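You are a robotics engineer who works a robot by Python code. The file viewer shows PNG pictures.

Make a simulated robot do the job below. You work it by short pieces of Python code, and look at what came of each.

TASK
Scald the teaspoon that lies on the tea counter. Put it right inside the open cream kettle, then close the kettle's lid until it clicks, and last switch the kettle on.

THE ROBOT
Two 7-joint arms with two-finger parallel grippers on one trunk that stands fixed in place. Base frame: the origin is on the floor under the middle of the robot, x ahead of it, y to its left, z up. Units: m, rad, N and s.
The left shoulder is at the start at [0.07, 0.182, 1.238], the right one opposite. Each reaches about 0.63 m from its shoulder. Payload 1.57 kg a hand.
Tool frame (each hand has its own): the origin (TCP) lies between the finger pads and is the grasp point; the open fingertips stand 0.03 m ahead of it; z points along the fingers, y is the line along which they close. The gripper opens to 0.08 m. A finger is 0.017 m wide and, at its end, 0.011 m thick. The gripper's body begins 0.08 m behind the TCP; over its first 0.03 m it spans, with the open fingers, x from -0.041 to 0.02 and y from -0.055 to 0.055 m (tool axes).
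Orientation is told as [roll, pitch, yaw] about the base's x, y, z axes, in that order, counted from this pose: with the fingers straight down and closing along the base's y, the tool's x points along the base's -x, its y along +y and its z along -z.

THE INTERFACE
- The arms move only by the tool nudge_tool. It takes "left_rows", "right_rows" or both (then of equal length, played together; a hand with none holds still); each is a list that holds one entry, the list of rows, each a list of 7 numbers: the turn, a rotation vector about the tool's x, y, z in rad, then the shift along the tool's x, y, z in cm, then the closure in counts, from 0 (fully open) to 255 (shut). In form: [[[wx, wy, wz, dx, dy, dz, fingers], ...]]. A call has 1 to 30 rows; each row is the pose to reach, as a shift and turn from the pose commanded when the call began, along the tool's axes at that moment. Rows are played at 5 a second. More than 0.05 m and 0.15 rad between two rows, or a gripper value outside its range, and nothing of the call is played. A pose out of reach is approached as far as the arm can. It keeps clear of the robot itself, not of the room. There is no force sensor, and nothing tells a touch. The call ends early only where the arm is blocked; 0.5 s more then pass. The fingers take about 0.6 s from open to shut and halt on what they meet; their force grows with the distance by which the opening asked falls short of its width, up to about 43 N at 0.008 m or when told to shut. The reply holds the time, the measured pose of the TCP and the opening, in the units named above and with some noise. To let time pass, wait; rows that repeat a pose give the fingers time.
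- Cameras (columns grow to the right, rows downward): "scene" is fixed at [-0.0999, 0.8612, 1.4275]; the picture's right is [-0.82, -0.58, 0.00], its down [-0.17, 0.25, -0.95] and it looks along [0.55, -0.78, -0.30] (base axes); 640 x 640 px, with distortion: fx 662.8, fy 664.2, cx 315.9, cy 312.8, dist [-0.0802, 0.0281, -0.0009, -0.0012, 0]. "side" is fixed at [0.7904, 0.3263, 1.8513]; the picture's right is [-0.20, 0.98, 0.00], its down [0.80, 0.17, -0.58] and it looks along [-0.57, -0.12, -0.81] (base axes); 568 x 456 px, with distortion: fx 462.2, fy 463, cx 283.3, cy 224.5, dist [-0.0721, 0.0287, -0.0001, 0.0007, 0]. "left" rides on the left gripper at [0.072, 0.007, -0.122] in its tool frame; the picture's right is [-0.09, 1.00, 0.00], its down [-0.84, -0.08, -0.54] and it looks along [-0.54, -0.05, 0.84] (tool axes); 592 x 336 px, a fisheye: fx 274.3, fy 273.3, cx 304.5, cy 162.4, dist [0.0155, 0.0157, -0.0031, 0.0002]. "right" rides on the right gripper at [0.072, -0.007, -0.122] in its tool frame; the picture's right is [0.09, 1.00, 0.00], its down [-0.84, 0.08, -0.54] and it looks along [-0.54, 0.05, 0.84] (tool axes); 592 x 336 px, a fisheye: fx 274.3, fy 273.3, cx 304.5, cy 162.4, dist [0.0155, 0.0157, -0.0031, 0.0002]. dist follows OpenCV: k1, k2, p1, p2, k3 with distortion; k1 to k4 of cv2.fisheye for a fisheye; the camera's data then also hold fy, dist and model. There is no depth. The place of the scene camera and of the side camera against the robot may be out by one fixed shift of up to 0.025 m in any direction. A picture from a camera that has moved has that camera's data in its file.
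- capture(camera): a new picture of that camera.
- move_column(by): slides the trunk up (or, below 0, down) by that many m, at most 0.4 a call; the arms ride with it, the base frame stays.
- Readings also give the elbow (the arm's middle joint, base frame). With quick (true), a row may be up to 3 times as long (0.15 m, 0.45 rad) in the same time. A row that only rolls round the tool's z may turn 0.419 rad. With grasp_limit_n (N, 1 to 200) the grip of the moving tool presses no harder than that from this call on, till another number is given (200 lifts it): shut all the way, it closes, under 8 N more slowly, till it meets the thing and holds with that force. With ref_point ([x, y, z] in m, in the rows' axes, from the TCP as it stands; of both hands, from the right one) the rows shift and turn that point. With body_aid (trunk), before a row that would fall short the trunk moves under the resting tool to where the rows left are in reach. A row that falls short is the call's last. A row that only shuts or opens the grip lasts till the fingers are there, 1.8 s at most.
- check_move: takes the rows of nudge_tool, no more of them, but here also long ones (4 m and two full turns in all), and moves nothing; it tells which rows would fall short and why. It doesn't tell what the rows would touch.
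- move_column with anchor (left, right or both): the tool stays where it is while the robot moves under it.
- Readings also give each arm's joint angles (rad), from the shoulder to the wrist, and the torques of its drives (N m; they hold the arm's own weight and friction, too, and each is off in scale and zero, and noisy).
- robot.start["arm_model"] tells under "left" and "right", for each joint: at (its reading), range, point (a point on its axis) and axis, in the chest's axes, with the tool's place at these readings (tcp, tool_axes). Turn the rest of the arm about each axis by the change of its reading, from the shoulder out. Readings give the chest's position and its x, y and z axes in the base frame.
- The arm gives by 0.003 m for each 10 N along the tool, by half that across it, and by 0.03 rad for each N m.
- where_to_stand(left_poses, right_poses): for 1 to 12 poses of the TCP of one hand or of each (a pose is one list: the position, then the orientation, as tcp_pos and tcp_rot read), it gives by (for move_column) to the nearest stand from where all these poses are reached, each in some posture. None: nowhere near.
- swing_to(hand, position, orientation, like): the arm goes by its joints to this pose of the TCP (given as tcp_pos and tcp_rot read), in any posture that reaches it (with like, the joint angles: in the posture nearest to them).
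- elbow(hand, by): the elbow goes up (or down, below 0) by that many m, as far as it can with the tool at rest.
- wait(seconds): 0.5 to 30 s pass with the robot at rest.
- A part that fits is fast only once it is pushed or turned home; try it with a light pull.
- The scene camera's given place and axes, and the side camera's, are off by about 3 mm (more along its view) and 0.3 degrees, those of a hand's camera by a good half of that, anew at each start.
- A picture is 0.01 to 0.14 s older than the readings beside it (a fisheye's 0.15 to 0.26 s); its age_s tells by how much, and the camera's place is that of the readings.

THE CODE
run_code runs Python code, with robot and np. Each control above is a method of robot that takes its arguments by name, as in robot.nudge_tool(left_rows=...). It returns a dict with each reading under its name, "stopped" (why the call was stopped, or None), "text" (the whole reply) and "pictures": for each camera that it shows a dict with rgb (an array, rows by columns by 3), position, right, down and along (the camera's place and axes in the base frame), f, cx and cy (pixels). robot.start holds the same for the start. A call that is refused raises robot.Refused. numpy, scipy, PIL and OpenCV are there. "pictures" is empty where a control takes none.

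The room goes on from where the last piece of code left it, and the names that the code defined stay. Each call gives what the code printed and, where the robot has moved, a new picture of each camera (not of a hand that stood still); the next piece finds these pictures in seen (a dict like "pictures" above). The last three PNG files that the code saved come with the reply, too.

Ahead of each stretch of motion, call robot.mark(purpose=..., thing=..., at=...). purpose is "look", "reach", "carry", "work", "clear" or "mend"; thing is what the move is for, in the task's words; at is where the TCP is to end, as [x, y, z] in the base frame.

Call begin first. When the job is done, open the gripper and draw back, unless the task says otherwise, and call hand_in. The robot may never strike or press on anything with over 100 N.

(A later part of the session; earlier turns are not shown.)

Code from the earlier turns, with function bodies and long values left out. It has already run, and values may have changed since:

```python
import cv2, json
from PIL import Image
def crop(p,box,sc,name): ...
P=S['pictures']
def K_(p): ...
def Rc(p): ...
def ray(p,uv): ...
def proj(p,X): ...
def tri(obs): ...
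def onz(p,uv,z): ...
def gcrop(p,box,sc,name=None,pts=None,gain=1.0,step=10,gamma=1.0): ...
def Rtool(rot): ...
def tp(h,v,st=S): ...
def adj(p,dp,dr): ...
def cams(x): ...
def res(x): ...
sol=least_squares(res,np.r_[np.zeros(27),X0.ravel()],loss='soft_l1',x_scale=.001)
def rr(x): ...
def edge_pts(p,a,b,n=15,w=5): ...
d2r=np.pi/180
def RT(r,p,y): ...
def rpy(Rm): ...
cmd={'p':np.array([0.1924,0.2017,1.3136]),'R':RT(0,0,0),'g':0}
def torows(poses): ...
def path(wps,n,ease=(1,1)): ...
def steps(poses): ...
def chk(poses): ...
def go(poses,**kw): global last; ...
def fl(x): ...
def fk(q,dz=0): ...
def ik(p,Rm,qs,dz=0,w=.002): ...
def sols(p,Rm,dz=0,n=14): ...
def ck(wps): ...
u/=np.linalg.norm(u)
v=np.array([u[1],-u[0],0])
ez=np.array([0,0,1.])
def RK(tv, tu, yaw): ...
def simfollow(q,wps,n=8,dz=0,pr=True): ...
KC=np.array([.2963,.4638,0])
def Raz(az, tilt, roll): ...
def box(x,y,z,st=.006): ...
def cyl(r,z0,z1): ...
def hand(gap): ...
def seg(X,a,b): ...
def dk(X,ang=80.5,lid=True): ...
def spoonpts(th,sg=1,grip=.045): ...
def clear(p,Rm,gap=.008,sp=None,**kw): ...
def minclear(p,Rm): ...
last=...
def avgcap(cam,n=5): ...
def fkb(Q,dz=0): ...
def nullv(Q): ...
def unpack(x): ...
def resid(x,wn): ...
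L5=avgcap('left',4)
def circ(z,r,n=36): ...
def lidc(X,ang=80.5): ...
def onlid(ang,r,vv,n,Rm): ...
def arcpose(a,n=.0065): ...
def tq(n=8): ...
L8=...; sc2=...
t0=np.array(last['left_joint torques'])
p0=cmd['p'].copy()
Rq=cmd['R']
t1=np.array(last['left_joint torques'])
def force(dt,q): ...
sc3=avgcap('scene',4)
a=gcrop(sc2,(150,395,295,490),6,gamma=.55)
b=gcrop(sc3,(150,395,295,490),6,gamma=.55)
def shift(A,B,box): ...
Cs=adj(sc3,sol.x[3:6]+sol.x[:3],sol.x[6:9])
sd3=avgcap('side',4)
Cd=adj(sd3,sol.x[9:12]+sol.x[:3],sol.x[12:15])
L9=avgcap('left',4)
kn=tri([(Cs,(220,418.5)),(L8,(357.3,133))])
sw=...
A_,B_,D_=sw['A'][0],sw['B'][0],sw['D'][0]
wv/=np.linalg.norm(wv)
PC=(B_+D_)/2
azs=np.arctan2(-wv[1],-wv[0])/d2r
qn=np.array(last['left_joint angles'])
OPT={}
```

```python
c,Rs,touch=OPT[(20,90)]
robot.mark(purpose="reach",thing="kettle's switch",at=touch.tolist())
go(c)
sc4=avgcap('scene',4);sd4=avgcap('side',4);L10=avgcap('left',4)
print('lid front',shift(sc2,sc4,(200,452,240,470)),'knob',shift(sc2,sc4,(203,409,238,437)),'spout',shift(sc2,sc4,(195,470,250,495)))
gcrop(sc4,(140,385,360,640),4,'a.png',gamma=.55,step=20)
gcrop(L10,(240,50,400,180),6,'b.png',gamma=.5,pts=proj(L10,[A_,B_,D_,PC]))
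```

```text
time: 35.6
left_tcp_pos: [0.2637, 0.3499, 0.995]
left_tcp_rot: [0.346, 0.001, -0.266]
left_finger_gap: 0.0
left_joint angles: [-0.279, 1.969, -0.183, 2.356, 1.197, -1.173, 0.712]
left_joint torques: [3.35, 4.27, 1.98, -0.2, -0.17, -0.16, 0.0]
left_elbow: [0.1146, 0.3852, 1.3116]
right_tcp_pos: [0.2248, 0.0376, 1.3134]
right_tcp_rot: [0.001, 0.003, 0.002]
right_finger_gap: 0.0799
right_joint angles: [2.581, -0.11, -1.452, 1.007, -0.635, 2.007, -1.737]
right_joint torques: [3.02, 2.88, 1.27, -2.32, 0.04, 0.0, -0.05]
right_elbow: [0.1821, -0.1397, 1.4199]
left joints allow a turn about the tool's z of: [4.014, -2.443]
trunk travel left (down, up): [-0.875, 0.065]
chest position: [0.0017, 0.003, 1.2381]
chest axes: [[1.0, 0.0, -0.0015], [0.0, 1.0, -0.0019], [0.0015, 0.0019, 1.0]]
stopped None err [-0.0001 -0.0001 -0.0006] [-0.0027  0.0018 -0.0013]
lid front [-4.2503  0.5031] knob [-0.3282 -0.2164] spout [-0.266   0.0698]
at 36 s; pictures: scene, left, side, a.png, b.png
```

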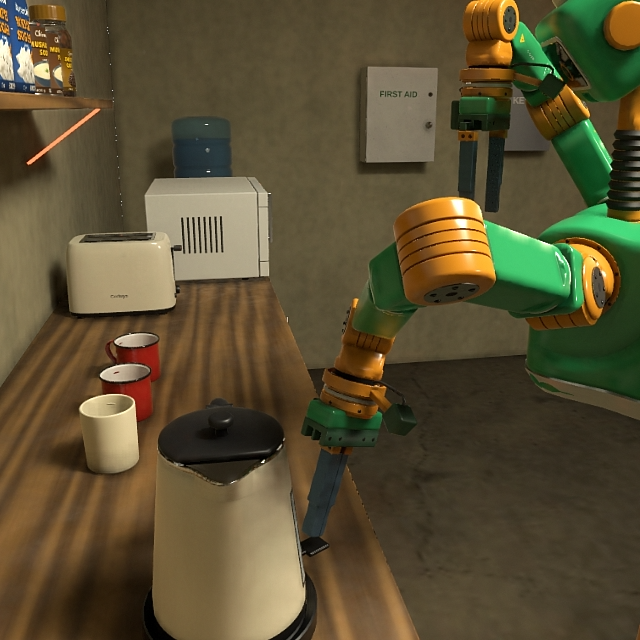

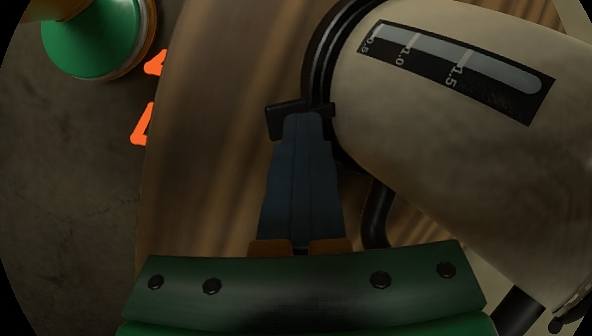

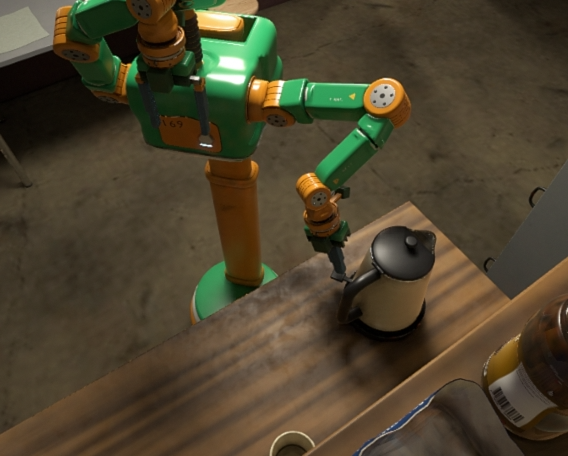

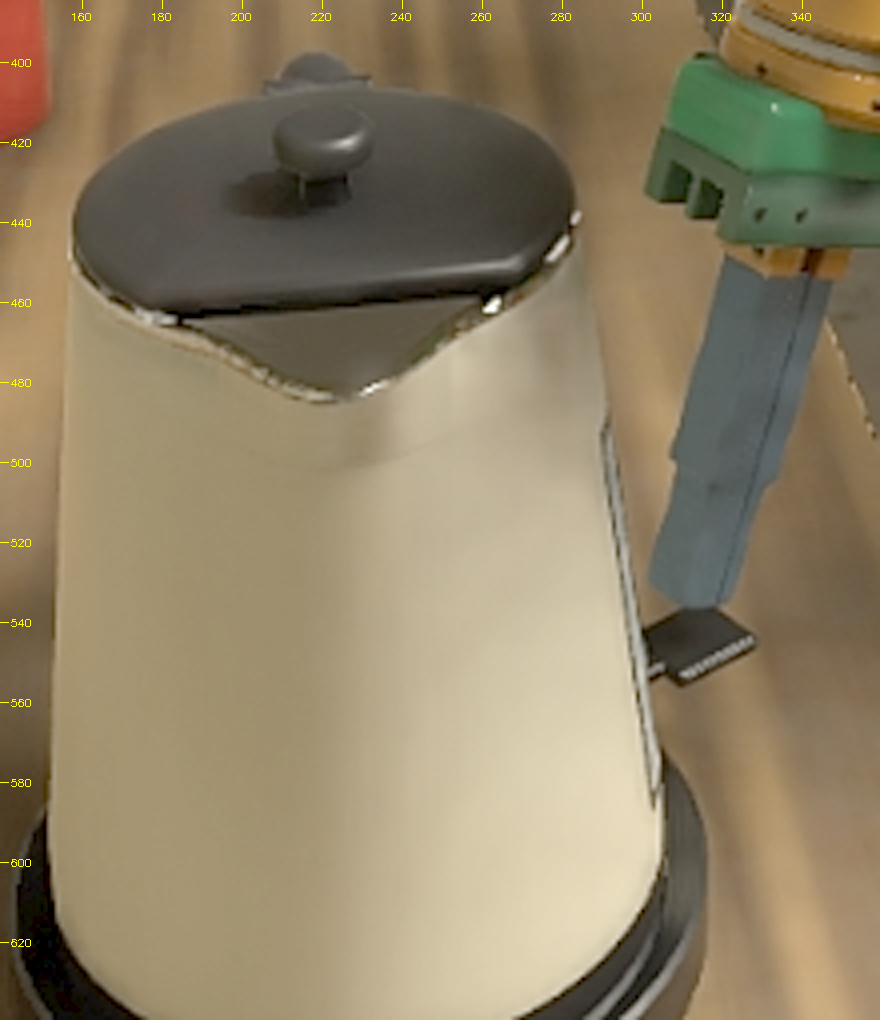

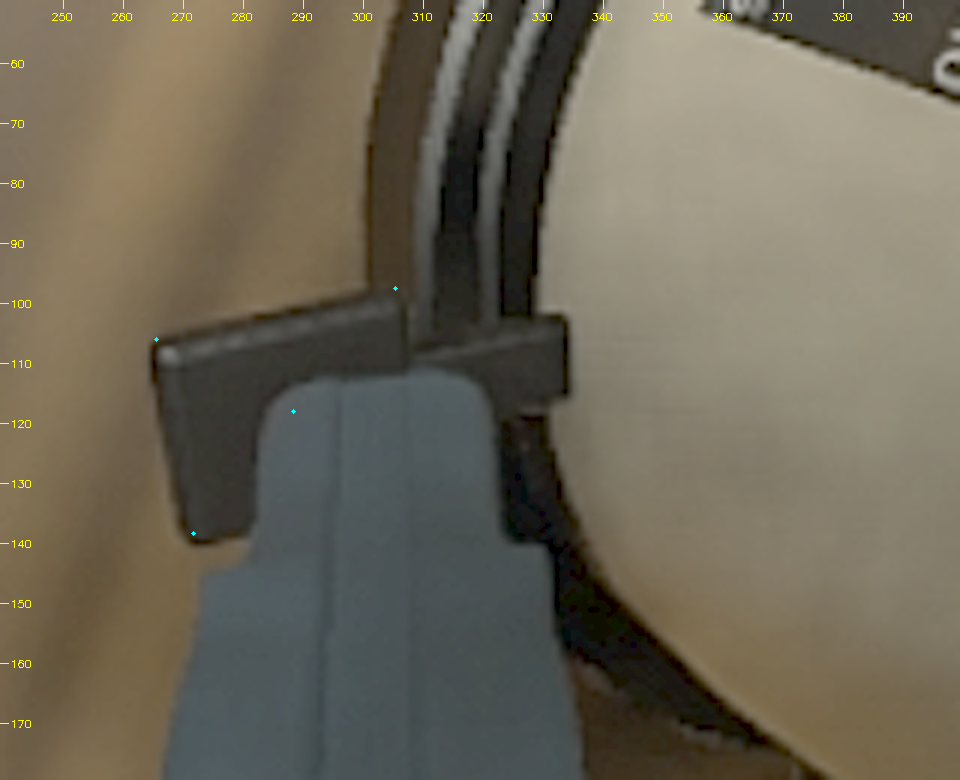

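```python
t0=np.array(last['left_joint torques'])
pe=touch-ez*.012-wv*.0015
robot.mark(purpose="work",thing="kettle's switch",at=pe.tolist())
go([(touch+ez*.011,Rs,255),(touch+ez*.004,Rs,255),(touch-ez*.002,Rs,255),(touch-ez*.007-wv*.0005,Rs,255),(touch-ez*.0105-wv*.001,Rs,255),(pe,Rs,255)])
t1=np.array(last['left_joint torques']);print('force on hand',force(t1-t0,last['left_joint angles']))
sc5=avgcap('scene',4);L11=avgcap('left',4)
a=gcrop(sc4,(280,500,350,600),7,gamma=.55);b=gcrop(sc5,(280,500,350,600),7,gamma=.55);Image.fromarray(np.hstack([a,b])).save('a.png')
gcrop(L11,(240,50,400,180),6,'b.png',gamma=.5,pts=proj(L11,[A_,B_,D_,PC]))
```

```text
time: 37.1
left_tcp_pos: [0.2635, 0.3497, 0.9699]
left_tcp_rot: [0.354, -0.001, -0.267]
left_finger_gap: 0.0
left_joint angles: [-0.499, 1.899, -0.061, 2.311, 1.073, -1.175, 0.761]
left_joint torques: [0.82, 1.94, 0.93, 0.41, 0.41, 0.71, 0.01]
left_elbow: [0.1251, 0.39, 1.2897]
right_tcp_pos: [0.2248, 0.0362, 1.3127]
right_tcp_rot: [0.003, 0.003, 0.002]
right_finger_gap: 0.0799
right_joint angles: [2.58, -0.112, -1.454, 1.004, -0.637, 2.007, -1.738]
right_joint torques: [3.01, 2.6, 1.15, -2.54, 0.04, -0.03, -0.02]
right_elbow: [0.1806, -0.1331, 1.4219]
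left joints allow a turn about the tool's z of: [4.189, -2.793]
trunk travel left (down, up): [-0.875, 0.065]
chest position: [-0.001, 0.0002, 1.2388]
chest axes: [[1.0, 0.0001, -0.0002], [-0.0001, 1.0, -0.0008], [0.0002, 0.0008, 1.0]]
stopped None err [-0.0007 -0.0017  0.0023] [ 0.0045 -0.0023 -0.0023]
force on hand [-1.4011  1.3446 13.2483]
at 37 s; pictures: scene, left, side, a.png, b.png
```

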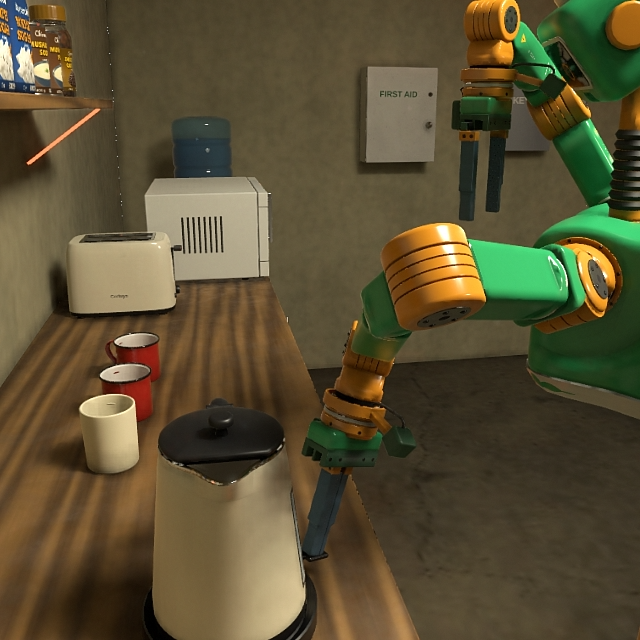

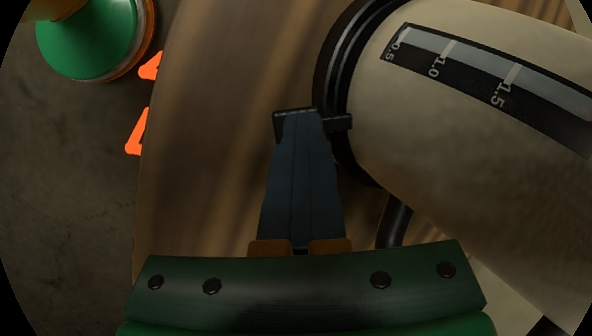

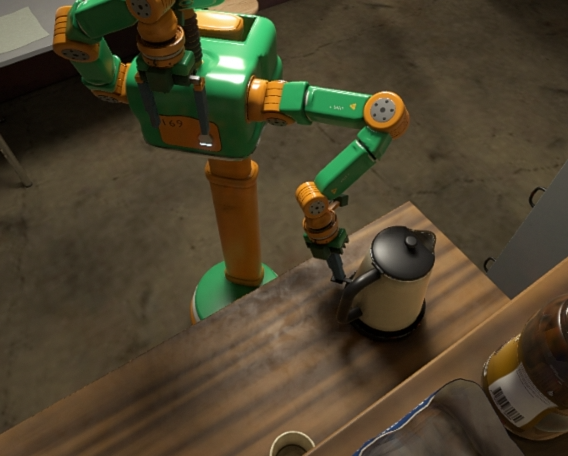

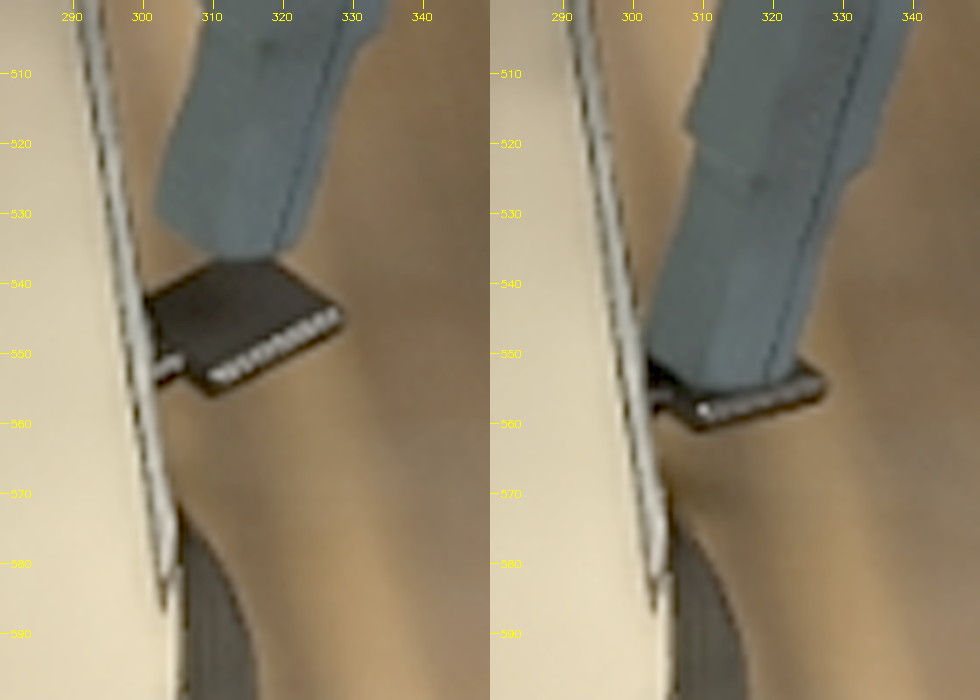

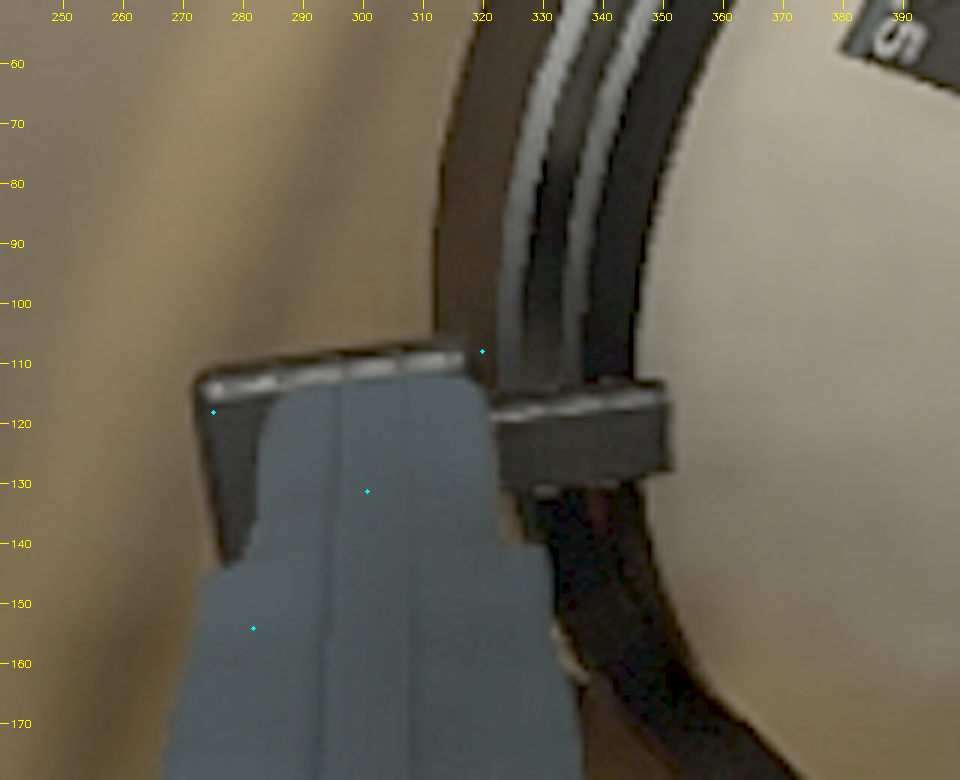

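```python
sd5=avgcap('side',4)
a=gcrop(sd4,(320,215,445,350),4,gamma=.55);b=gcrop(sd5,(320,215,445,350),4,gamma=.55);Image.fromarray(np.hstack([a,b])).save('a.png')
a=gcrop(sc4,(135,470,340,640),3,gamma=.6,step=20);b=gcrop(sc5,(135,470,340,640),3,gamma=.6,step=20);Image.fromarray(np.hstack([a,b])).save('b.png')
gcrop(L11,(290,0,592,260),3,'c.png',gamma=.55,step=20)
Cs5=adj(sc5,sol.x[3:6]+sol.x[:3],sol.x[6:9])
A2=tri([(Cs5,(327.8,554.3)),(L11,(272,112))]);D2=tri([(Cs5,(309,559.5)),(L11,(317,106.5))]);print(A2,D2,A_,D_)
print('angle',np.arctan2(D2[0][2]-A2[0][2],np.linalg.norm((D2[0]-A2[0])[:2]))/d2r)
print('kettle shift',shift(sc4,sc5,(195,470,250,495)))
```

```text
(array([0.2512, 0.3453, 0.9355]), array([0.0002, 0.0002])) (array([0.2589, 0.371 , 0.9412]), array([0.0002, 0.0002])) [0.2503 0.3445 0.947 ] [0.2574 0.3708 0.9472]
angle 11.857637020896558
kettle shift [ 0.2237 -0.1683]
at 37 s; pictures: a.png, b.png, c.png
```

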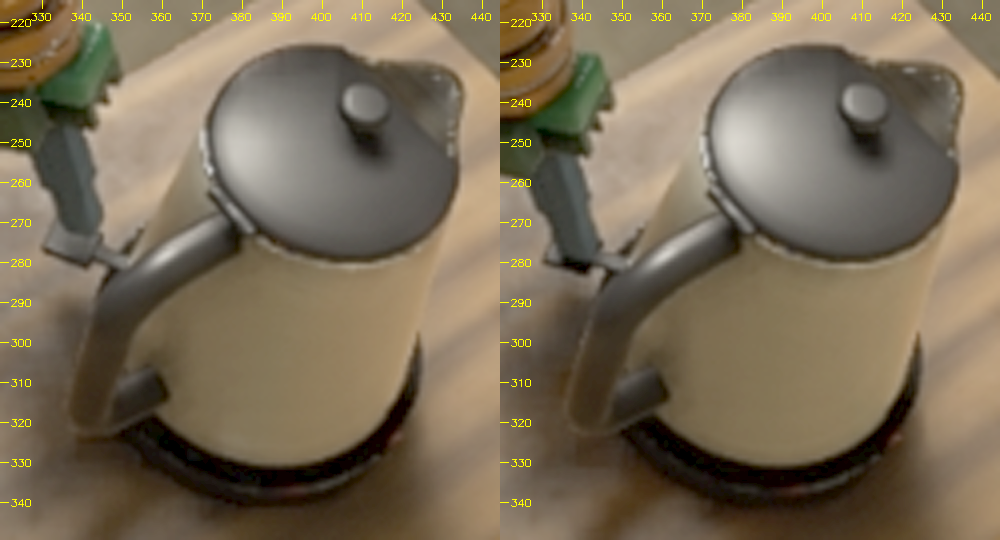

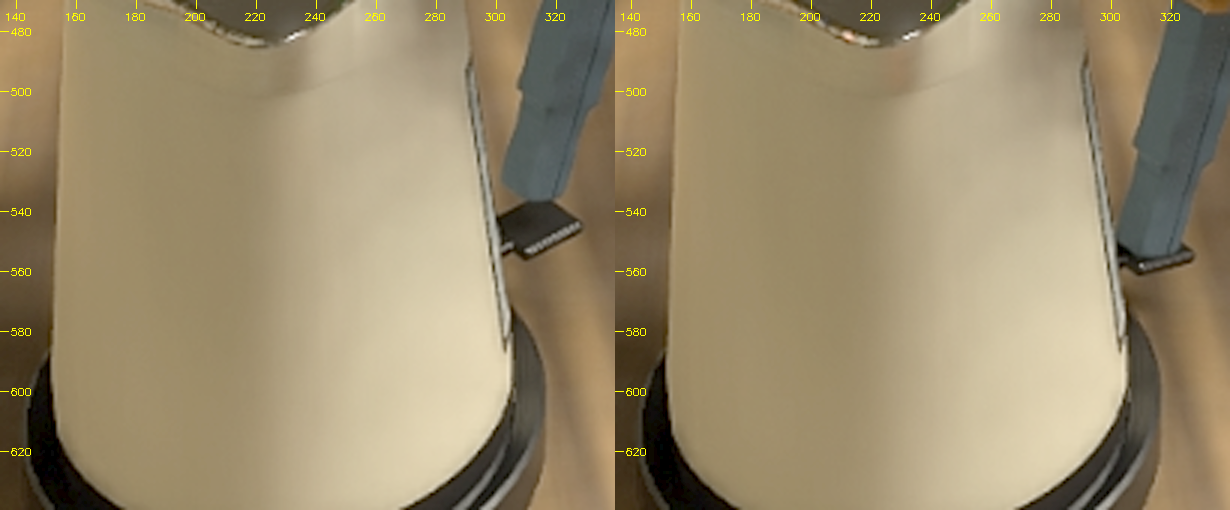

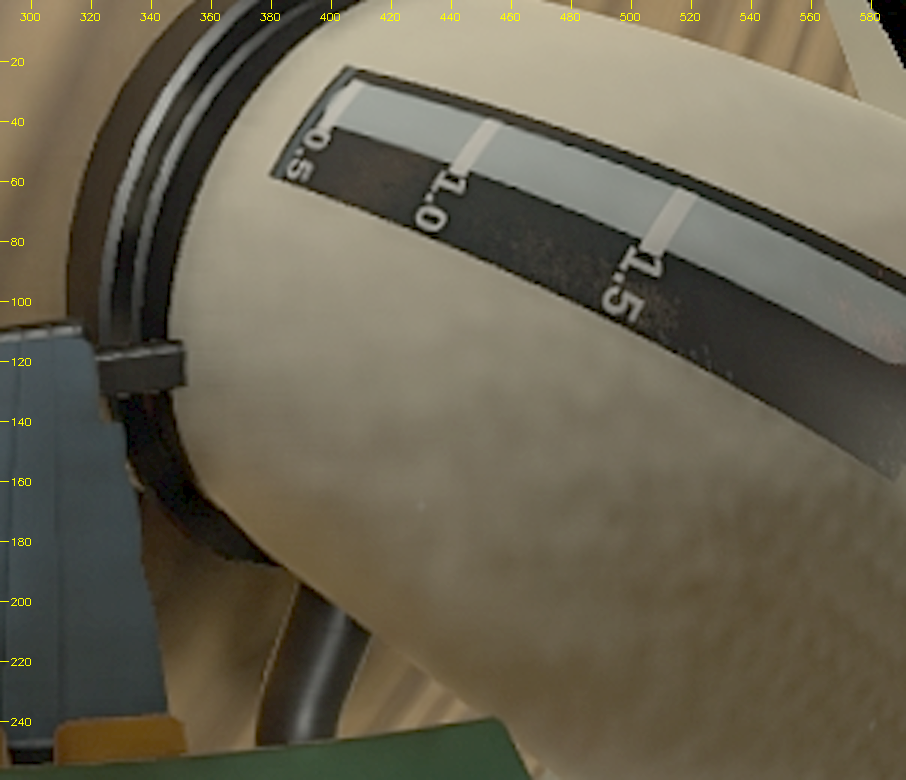

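```python
up=touch+ez*.022+wv*.008
fin=np.array([.30,.25,1.07])
robot.mark(purpose="clear",thing="kettle's switch",at=up.tolist())
go(path([(up,Rs,255)],4))
sc6=avgcap('scene',4);L12=avgcap('left',4)
Image.fromarray(np.hstack([gcrop(s_,(285,510,345,590),6,gamma=.55) for s_ in(sc4,sc5,sc6)])).save('a.png')
gcrop(L12,(240,50,400,180),6,'b.png',gamma=.5,pts=proj(L12,[A_,D_,A2[0],D2[0]]))
```

```text
time: 38.3
left_tcp_pos: [0.2635, 0.3417, 1.002]
left_tcp_rot: [0.346, 0.001, -0.267]
left_finger_gap: 0.0
left_joint angles: [-0.279, 1.965, -0.14, 2.391, 1.218, -1.216, 0.735]
left_joint torques: [3.36, 3.29, 1.92, -0.06, -0.31, -0.24, 0.05]
left_elbow: [0.1143, 0.3846, 1.3113]
right_tcp_pos: [0.2255, 0.0367, 1.3127]
right_tcp_rot: [0.001, 0.003, 0.002]
right_finger_gap: 0.0799
right_joint angles: [2.581, -0.11, -1.452, 1.005, -0.635, 2.009, -1.738]
right_joint torques: [3.56, 3.61, 1.47, -1.97, 0.08, -0.06, 0.02]
right_elbow: [0.1828, -0.1345, 1.4221]
left joints allow a turn about the tool's z of: [4.014, -2.269]
trunk travel left (down, up): [-0.875, 0.065]
chest position: [0.0017, 0.0026, 1.239]
chest axes: [[1.0, 0.0, -0.0017], [0.0, 1.0, -0.002], [0.0017, 0.002, 1.0]]
stopped None err [ 0.0018 -0.0006  0.0004] [-0.0027  0.0018 -0.0023]
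at 38 s; pictures: scene, left, side, a.png, b.png
```

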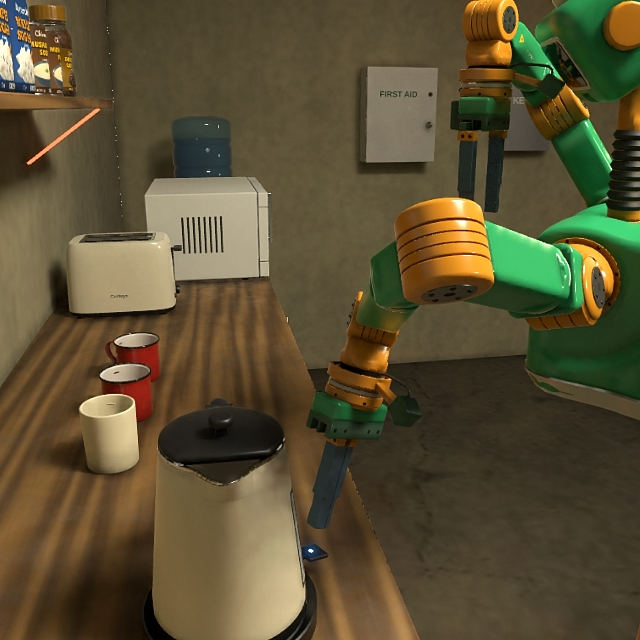

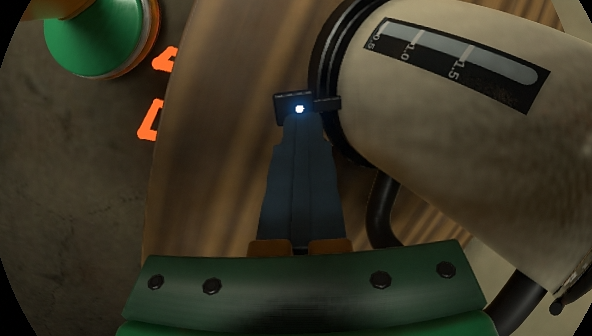

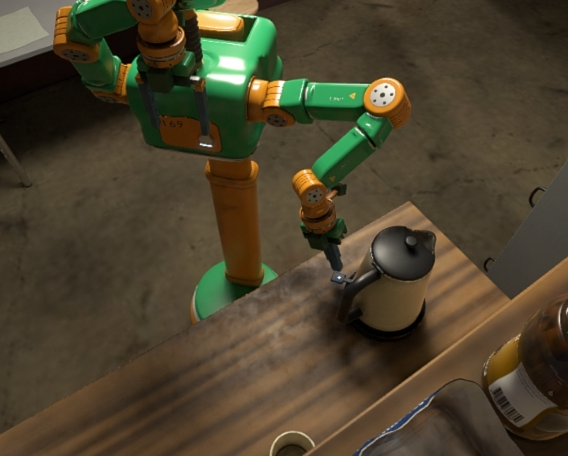

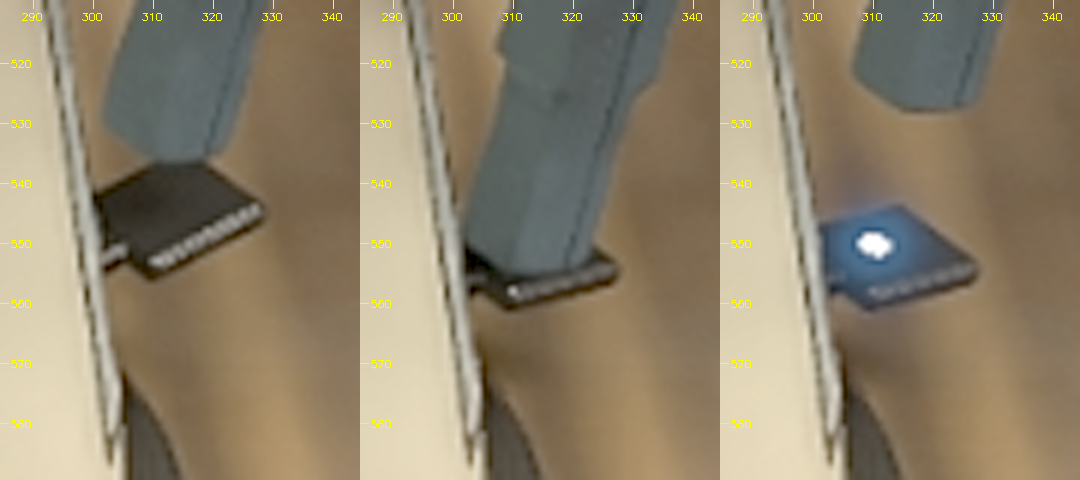

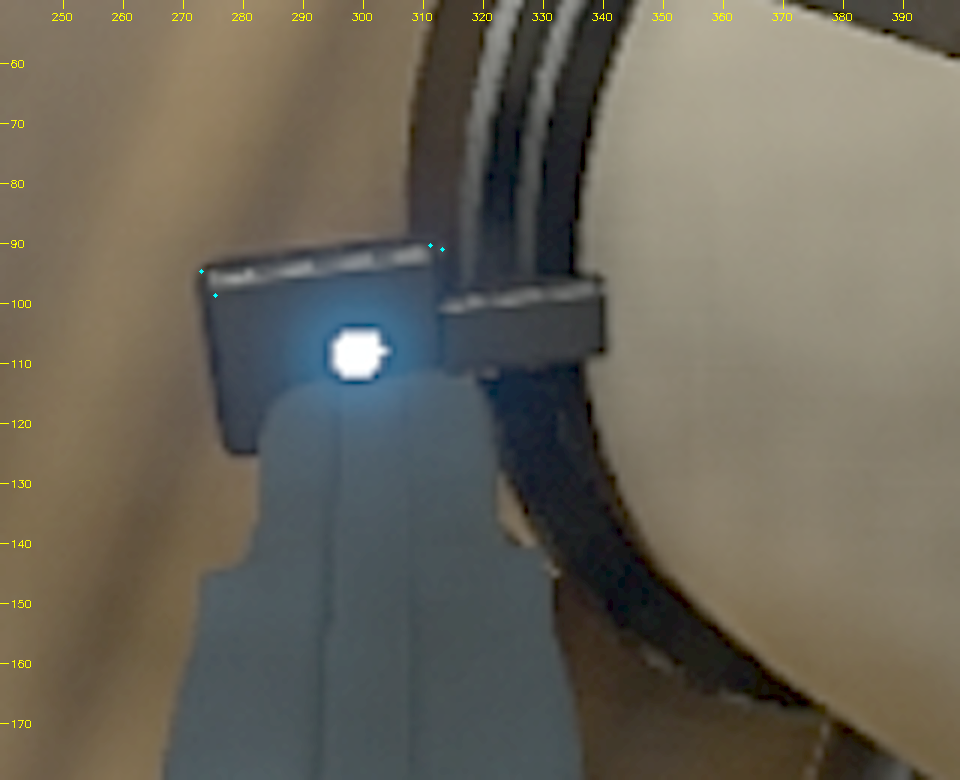

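```python
fin=np.array([.25,.24,1.12]);Rf=RT(2,0,-12)
c=path([(np.array([.257,.30,1.05]),Raz(azs,11,90),200),(fin,Rf,0)],10)
print(steps(c),[min(x[1] for x in clear(pq,Rq,gap=.08*(1-g/255)+.001,ang=0).values()) for pq,Rq,g in c])
t=robot.check_move(left_rows=[torows(c)])['text'];print(t)
if 'every row is in reach' in t:
    robot.mark(purpose="clear",thing="kettle",at=fin.tolist())
    go(c)
    sc7=avgcap('scene',4);sd7=avgcap('side',4)
    print('knob',shift(sc3,sc7,(203,409,238,430)),'spout vs start',shift(P['scene'],sc7,(195,476,250,495)),'base vs start',shift(P['scene'],sc7,(138,585,170,635)))
    gcrop(sc7,(130,385,350,640),4,'a.png',gamma=.55,step=20)
```

```text
(np.float64(0.01948843940586224), 0.0481568743460918) [0.035, 0.045, 0.058, 0.069, 0.08, 0.09, 0.098, 0.105, 0.109, 0.111]
every row is in reach
time: 40.8
left_tcp_pos: [0.2507, 0.2406, 1.1203]
left_tcp_rot: [0.037, -0.001, -0.209]
left_finger_gap: 0.0802
left_joint angles: [-0.021, 2.159, 0.297, 2.342, 2.142, -1.361, 0.597]
left_joint torques: [2.3, 3.05, 2.25, -1.78, 0.01, 0.06, 0.04]
left_elbow: [0.0921, 0.3606, 1.3651]
right_tcp_pos: [0.2252, 0.0367, 1.3127]
right_tcp_rot: [0.001, 0.003, 0.002]
right_finger_gap: 0.0799
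right_joint angles: [2.581, -0.112, -1.452, 1.004, -0.637, 2.009, -1.738]
right_joint torques: [3.36, 3.44, 1.3, -1.89, 0.03, -0.02, -0.02]
right_elbow: [0.1805, -0.1306, 1.4225]
left joints allow a turn about the tool's z of: [3.665, -2.618]
trunk travel left (down, up): [-0.875, 0.065]
chest position: [0.0014, 0.0022, 1.239]
chest axes: [[1.0, 0.0, -0.0015], [0.0, 1.0, -0.0017], [0.0015, 0.0017, 1.0]]
stopped None err [0.0007 0.0006 0.0003] [ 0.0018 -0.0014  0.0004]
knob [-0.5071  0.0154] spout vs start [ 0.0622 -0.3027] base vs start [ 0.0591 -0.1634]
at 41 s; pictures: scene, left, side, a.png
```

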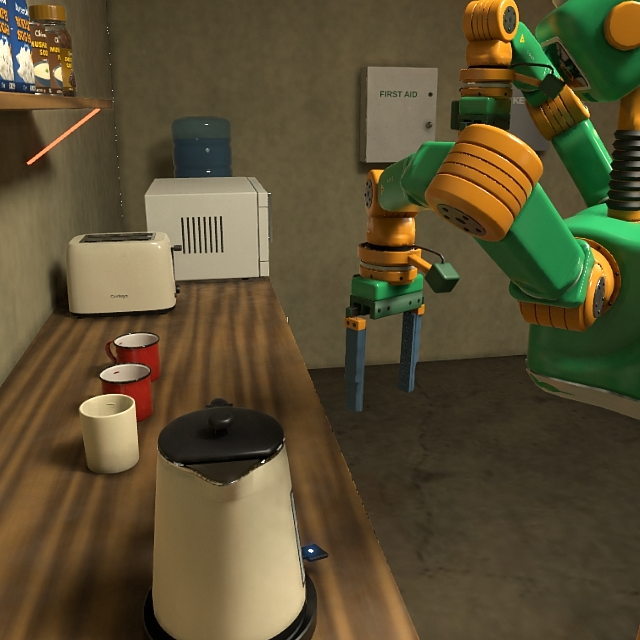

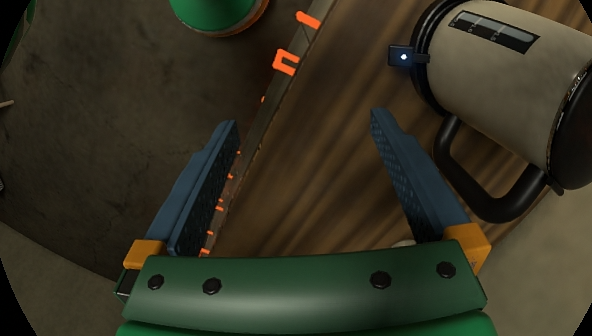

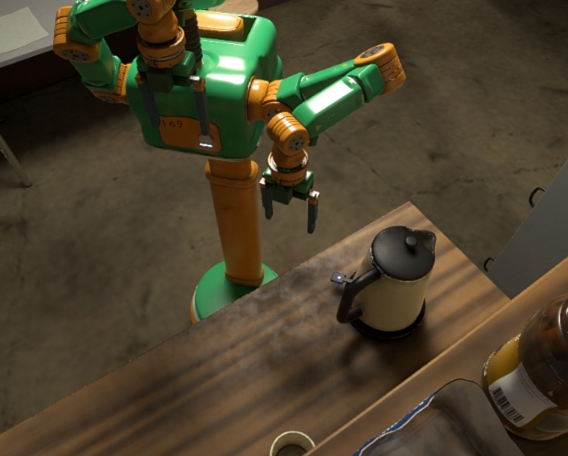

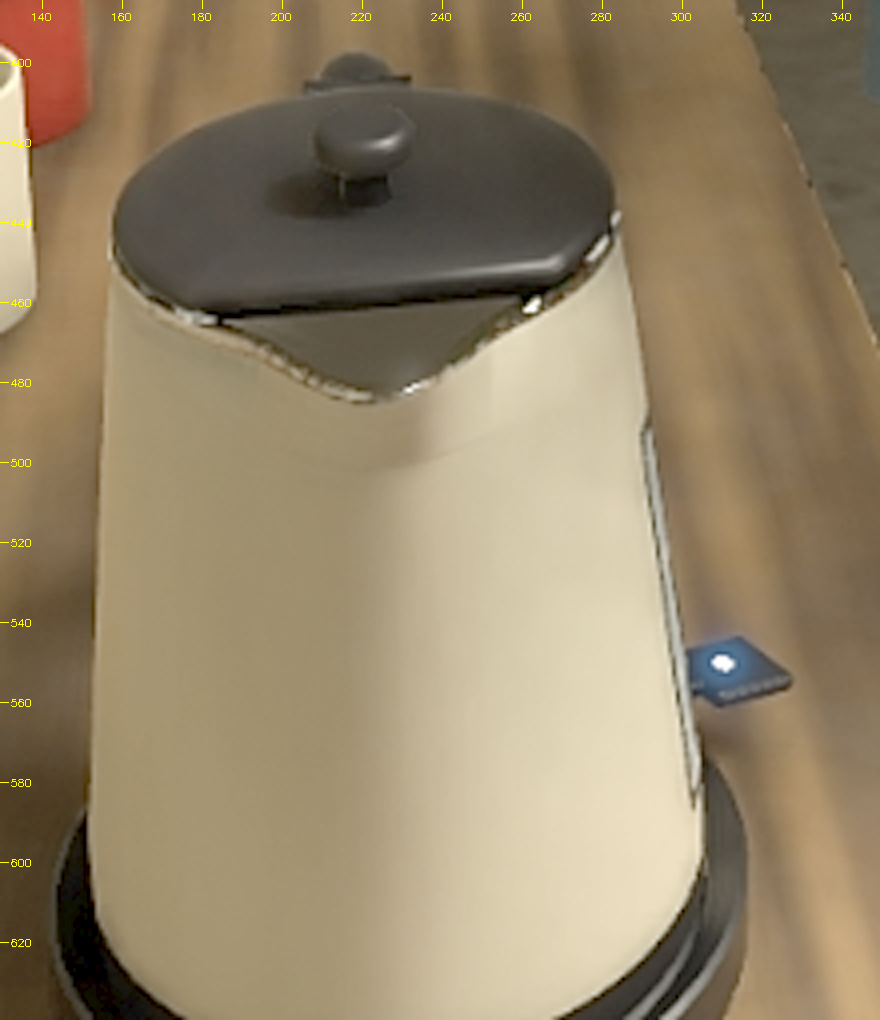

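Request:
hand_in()

```text
Handed in.
```

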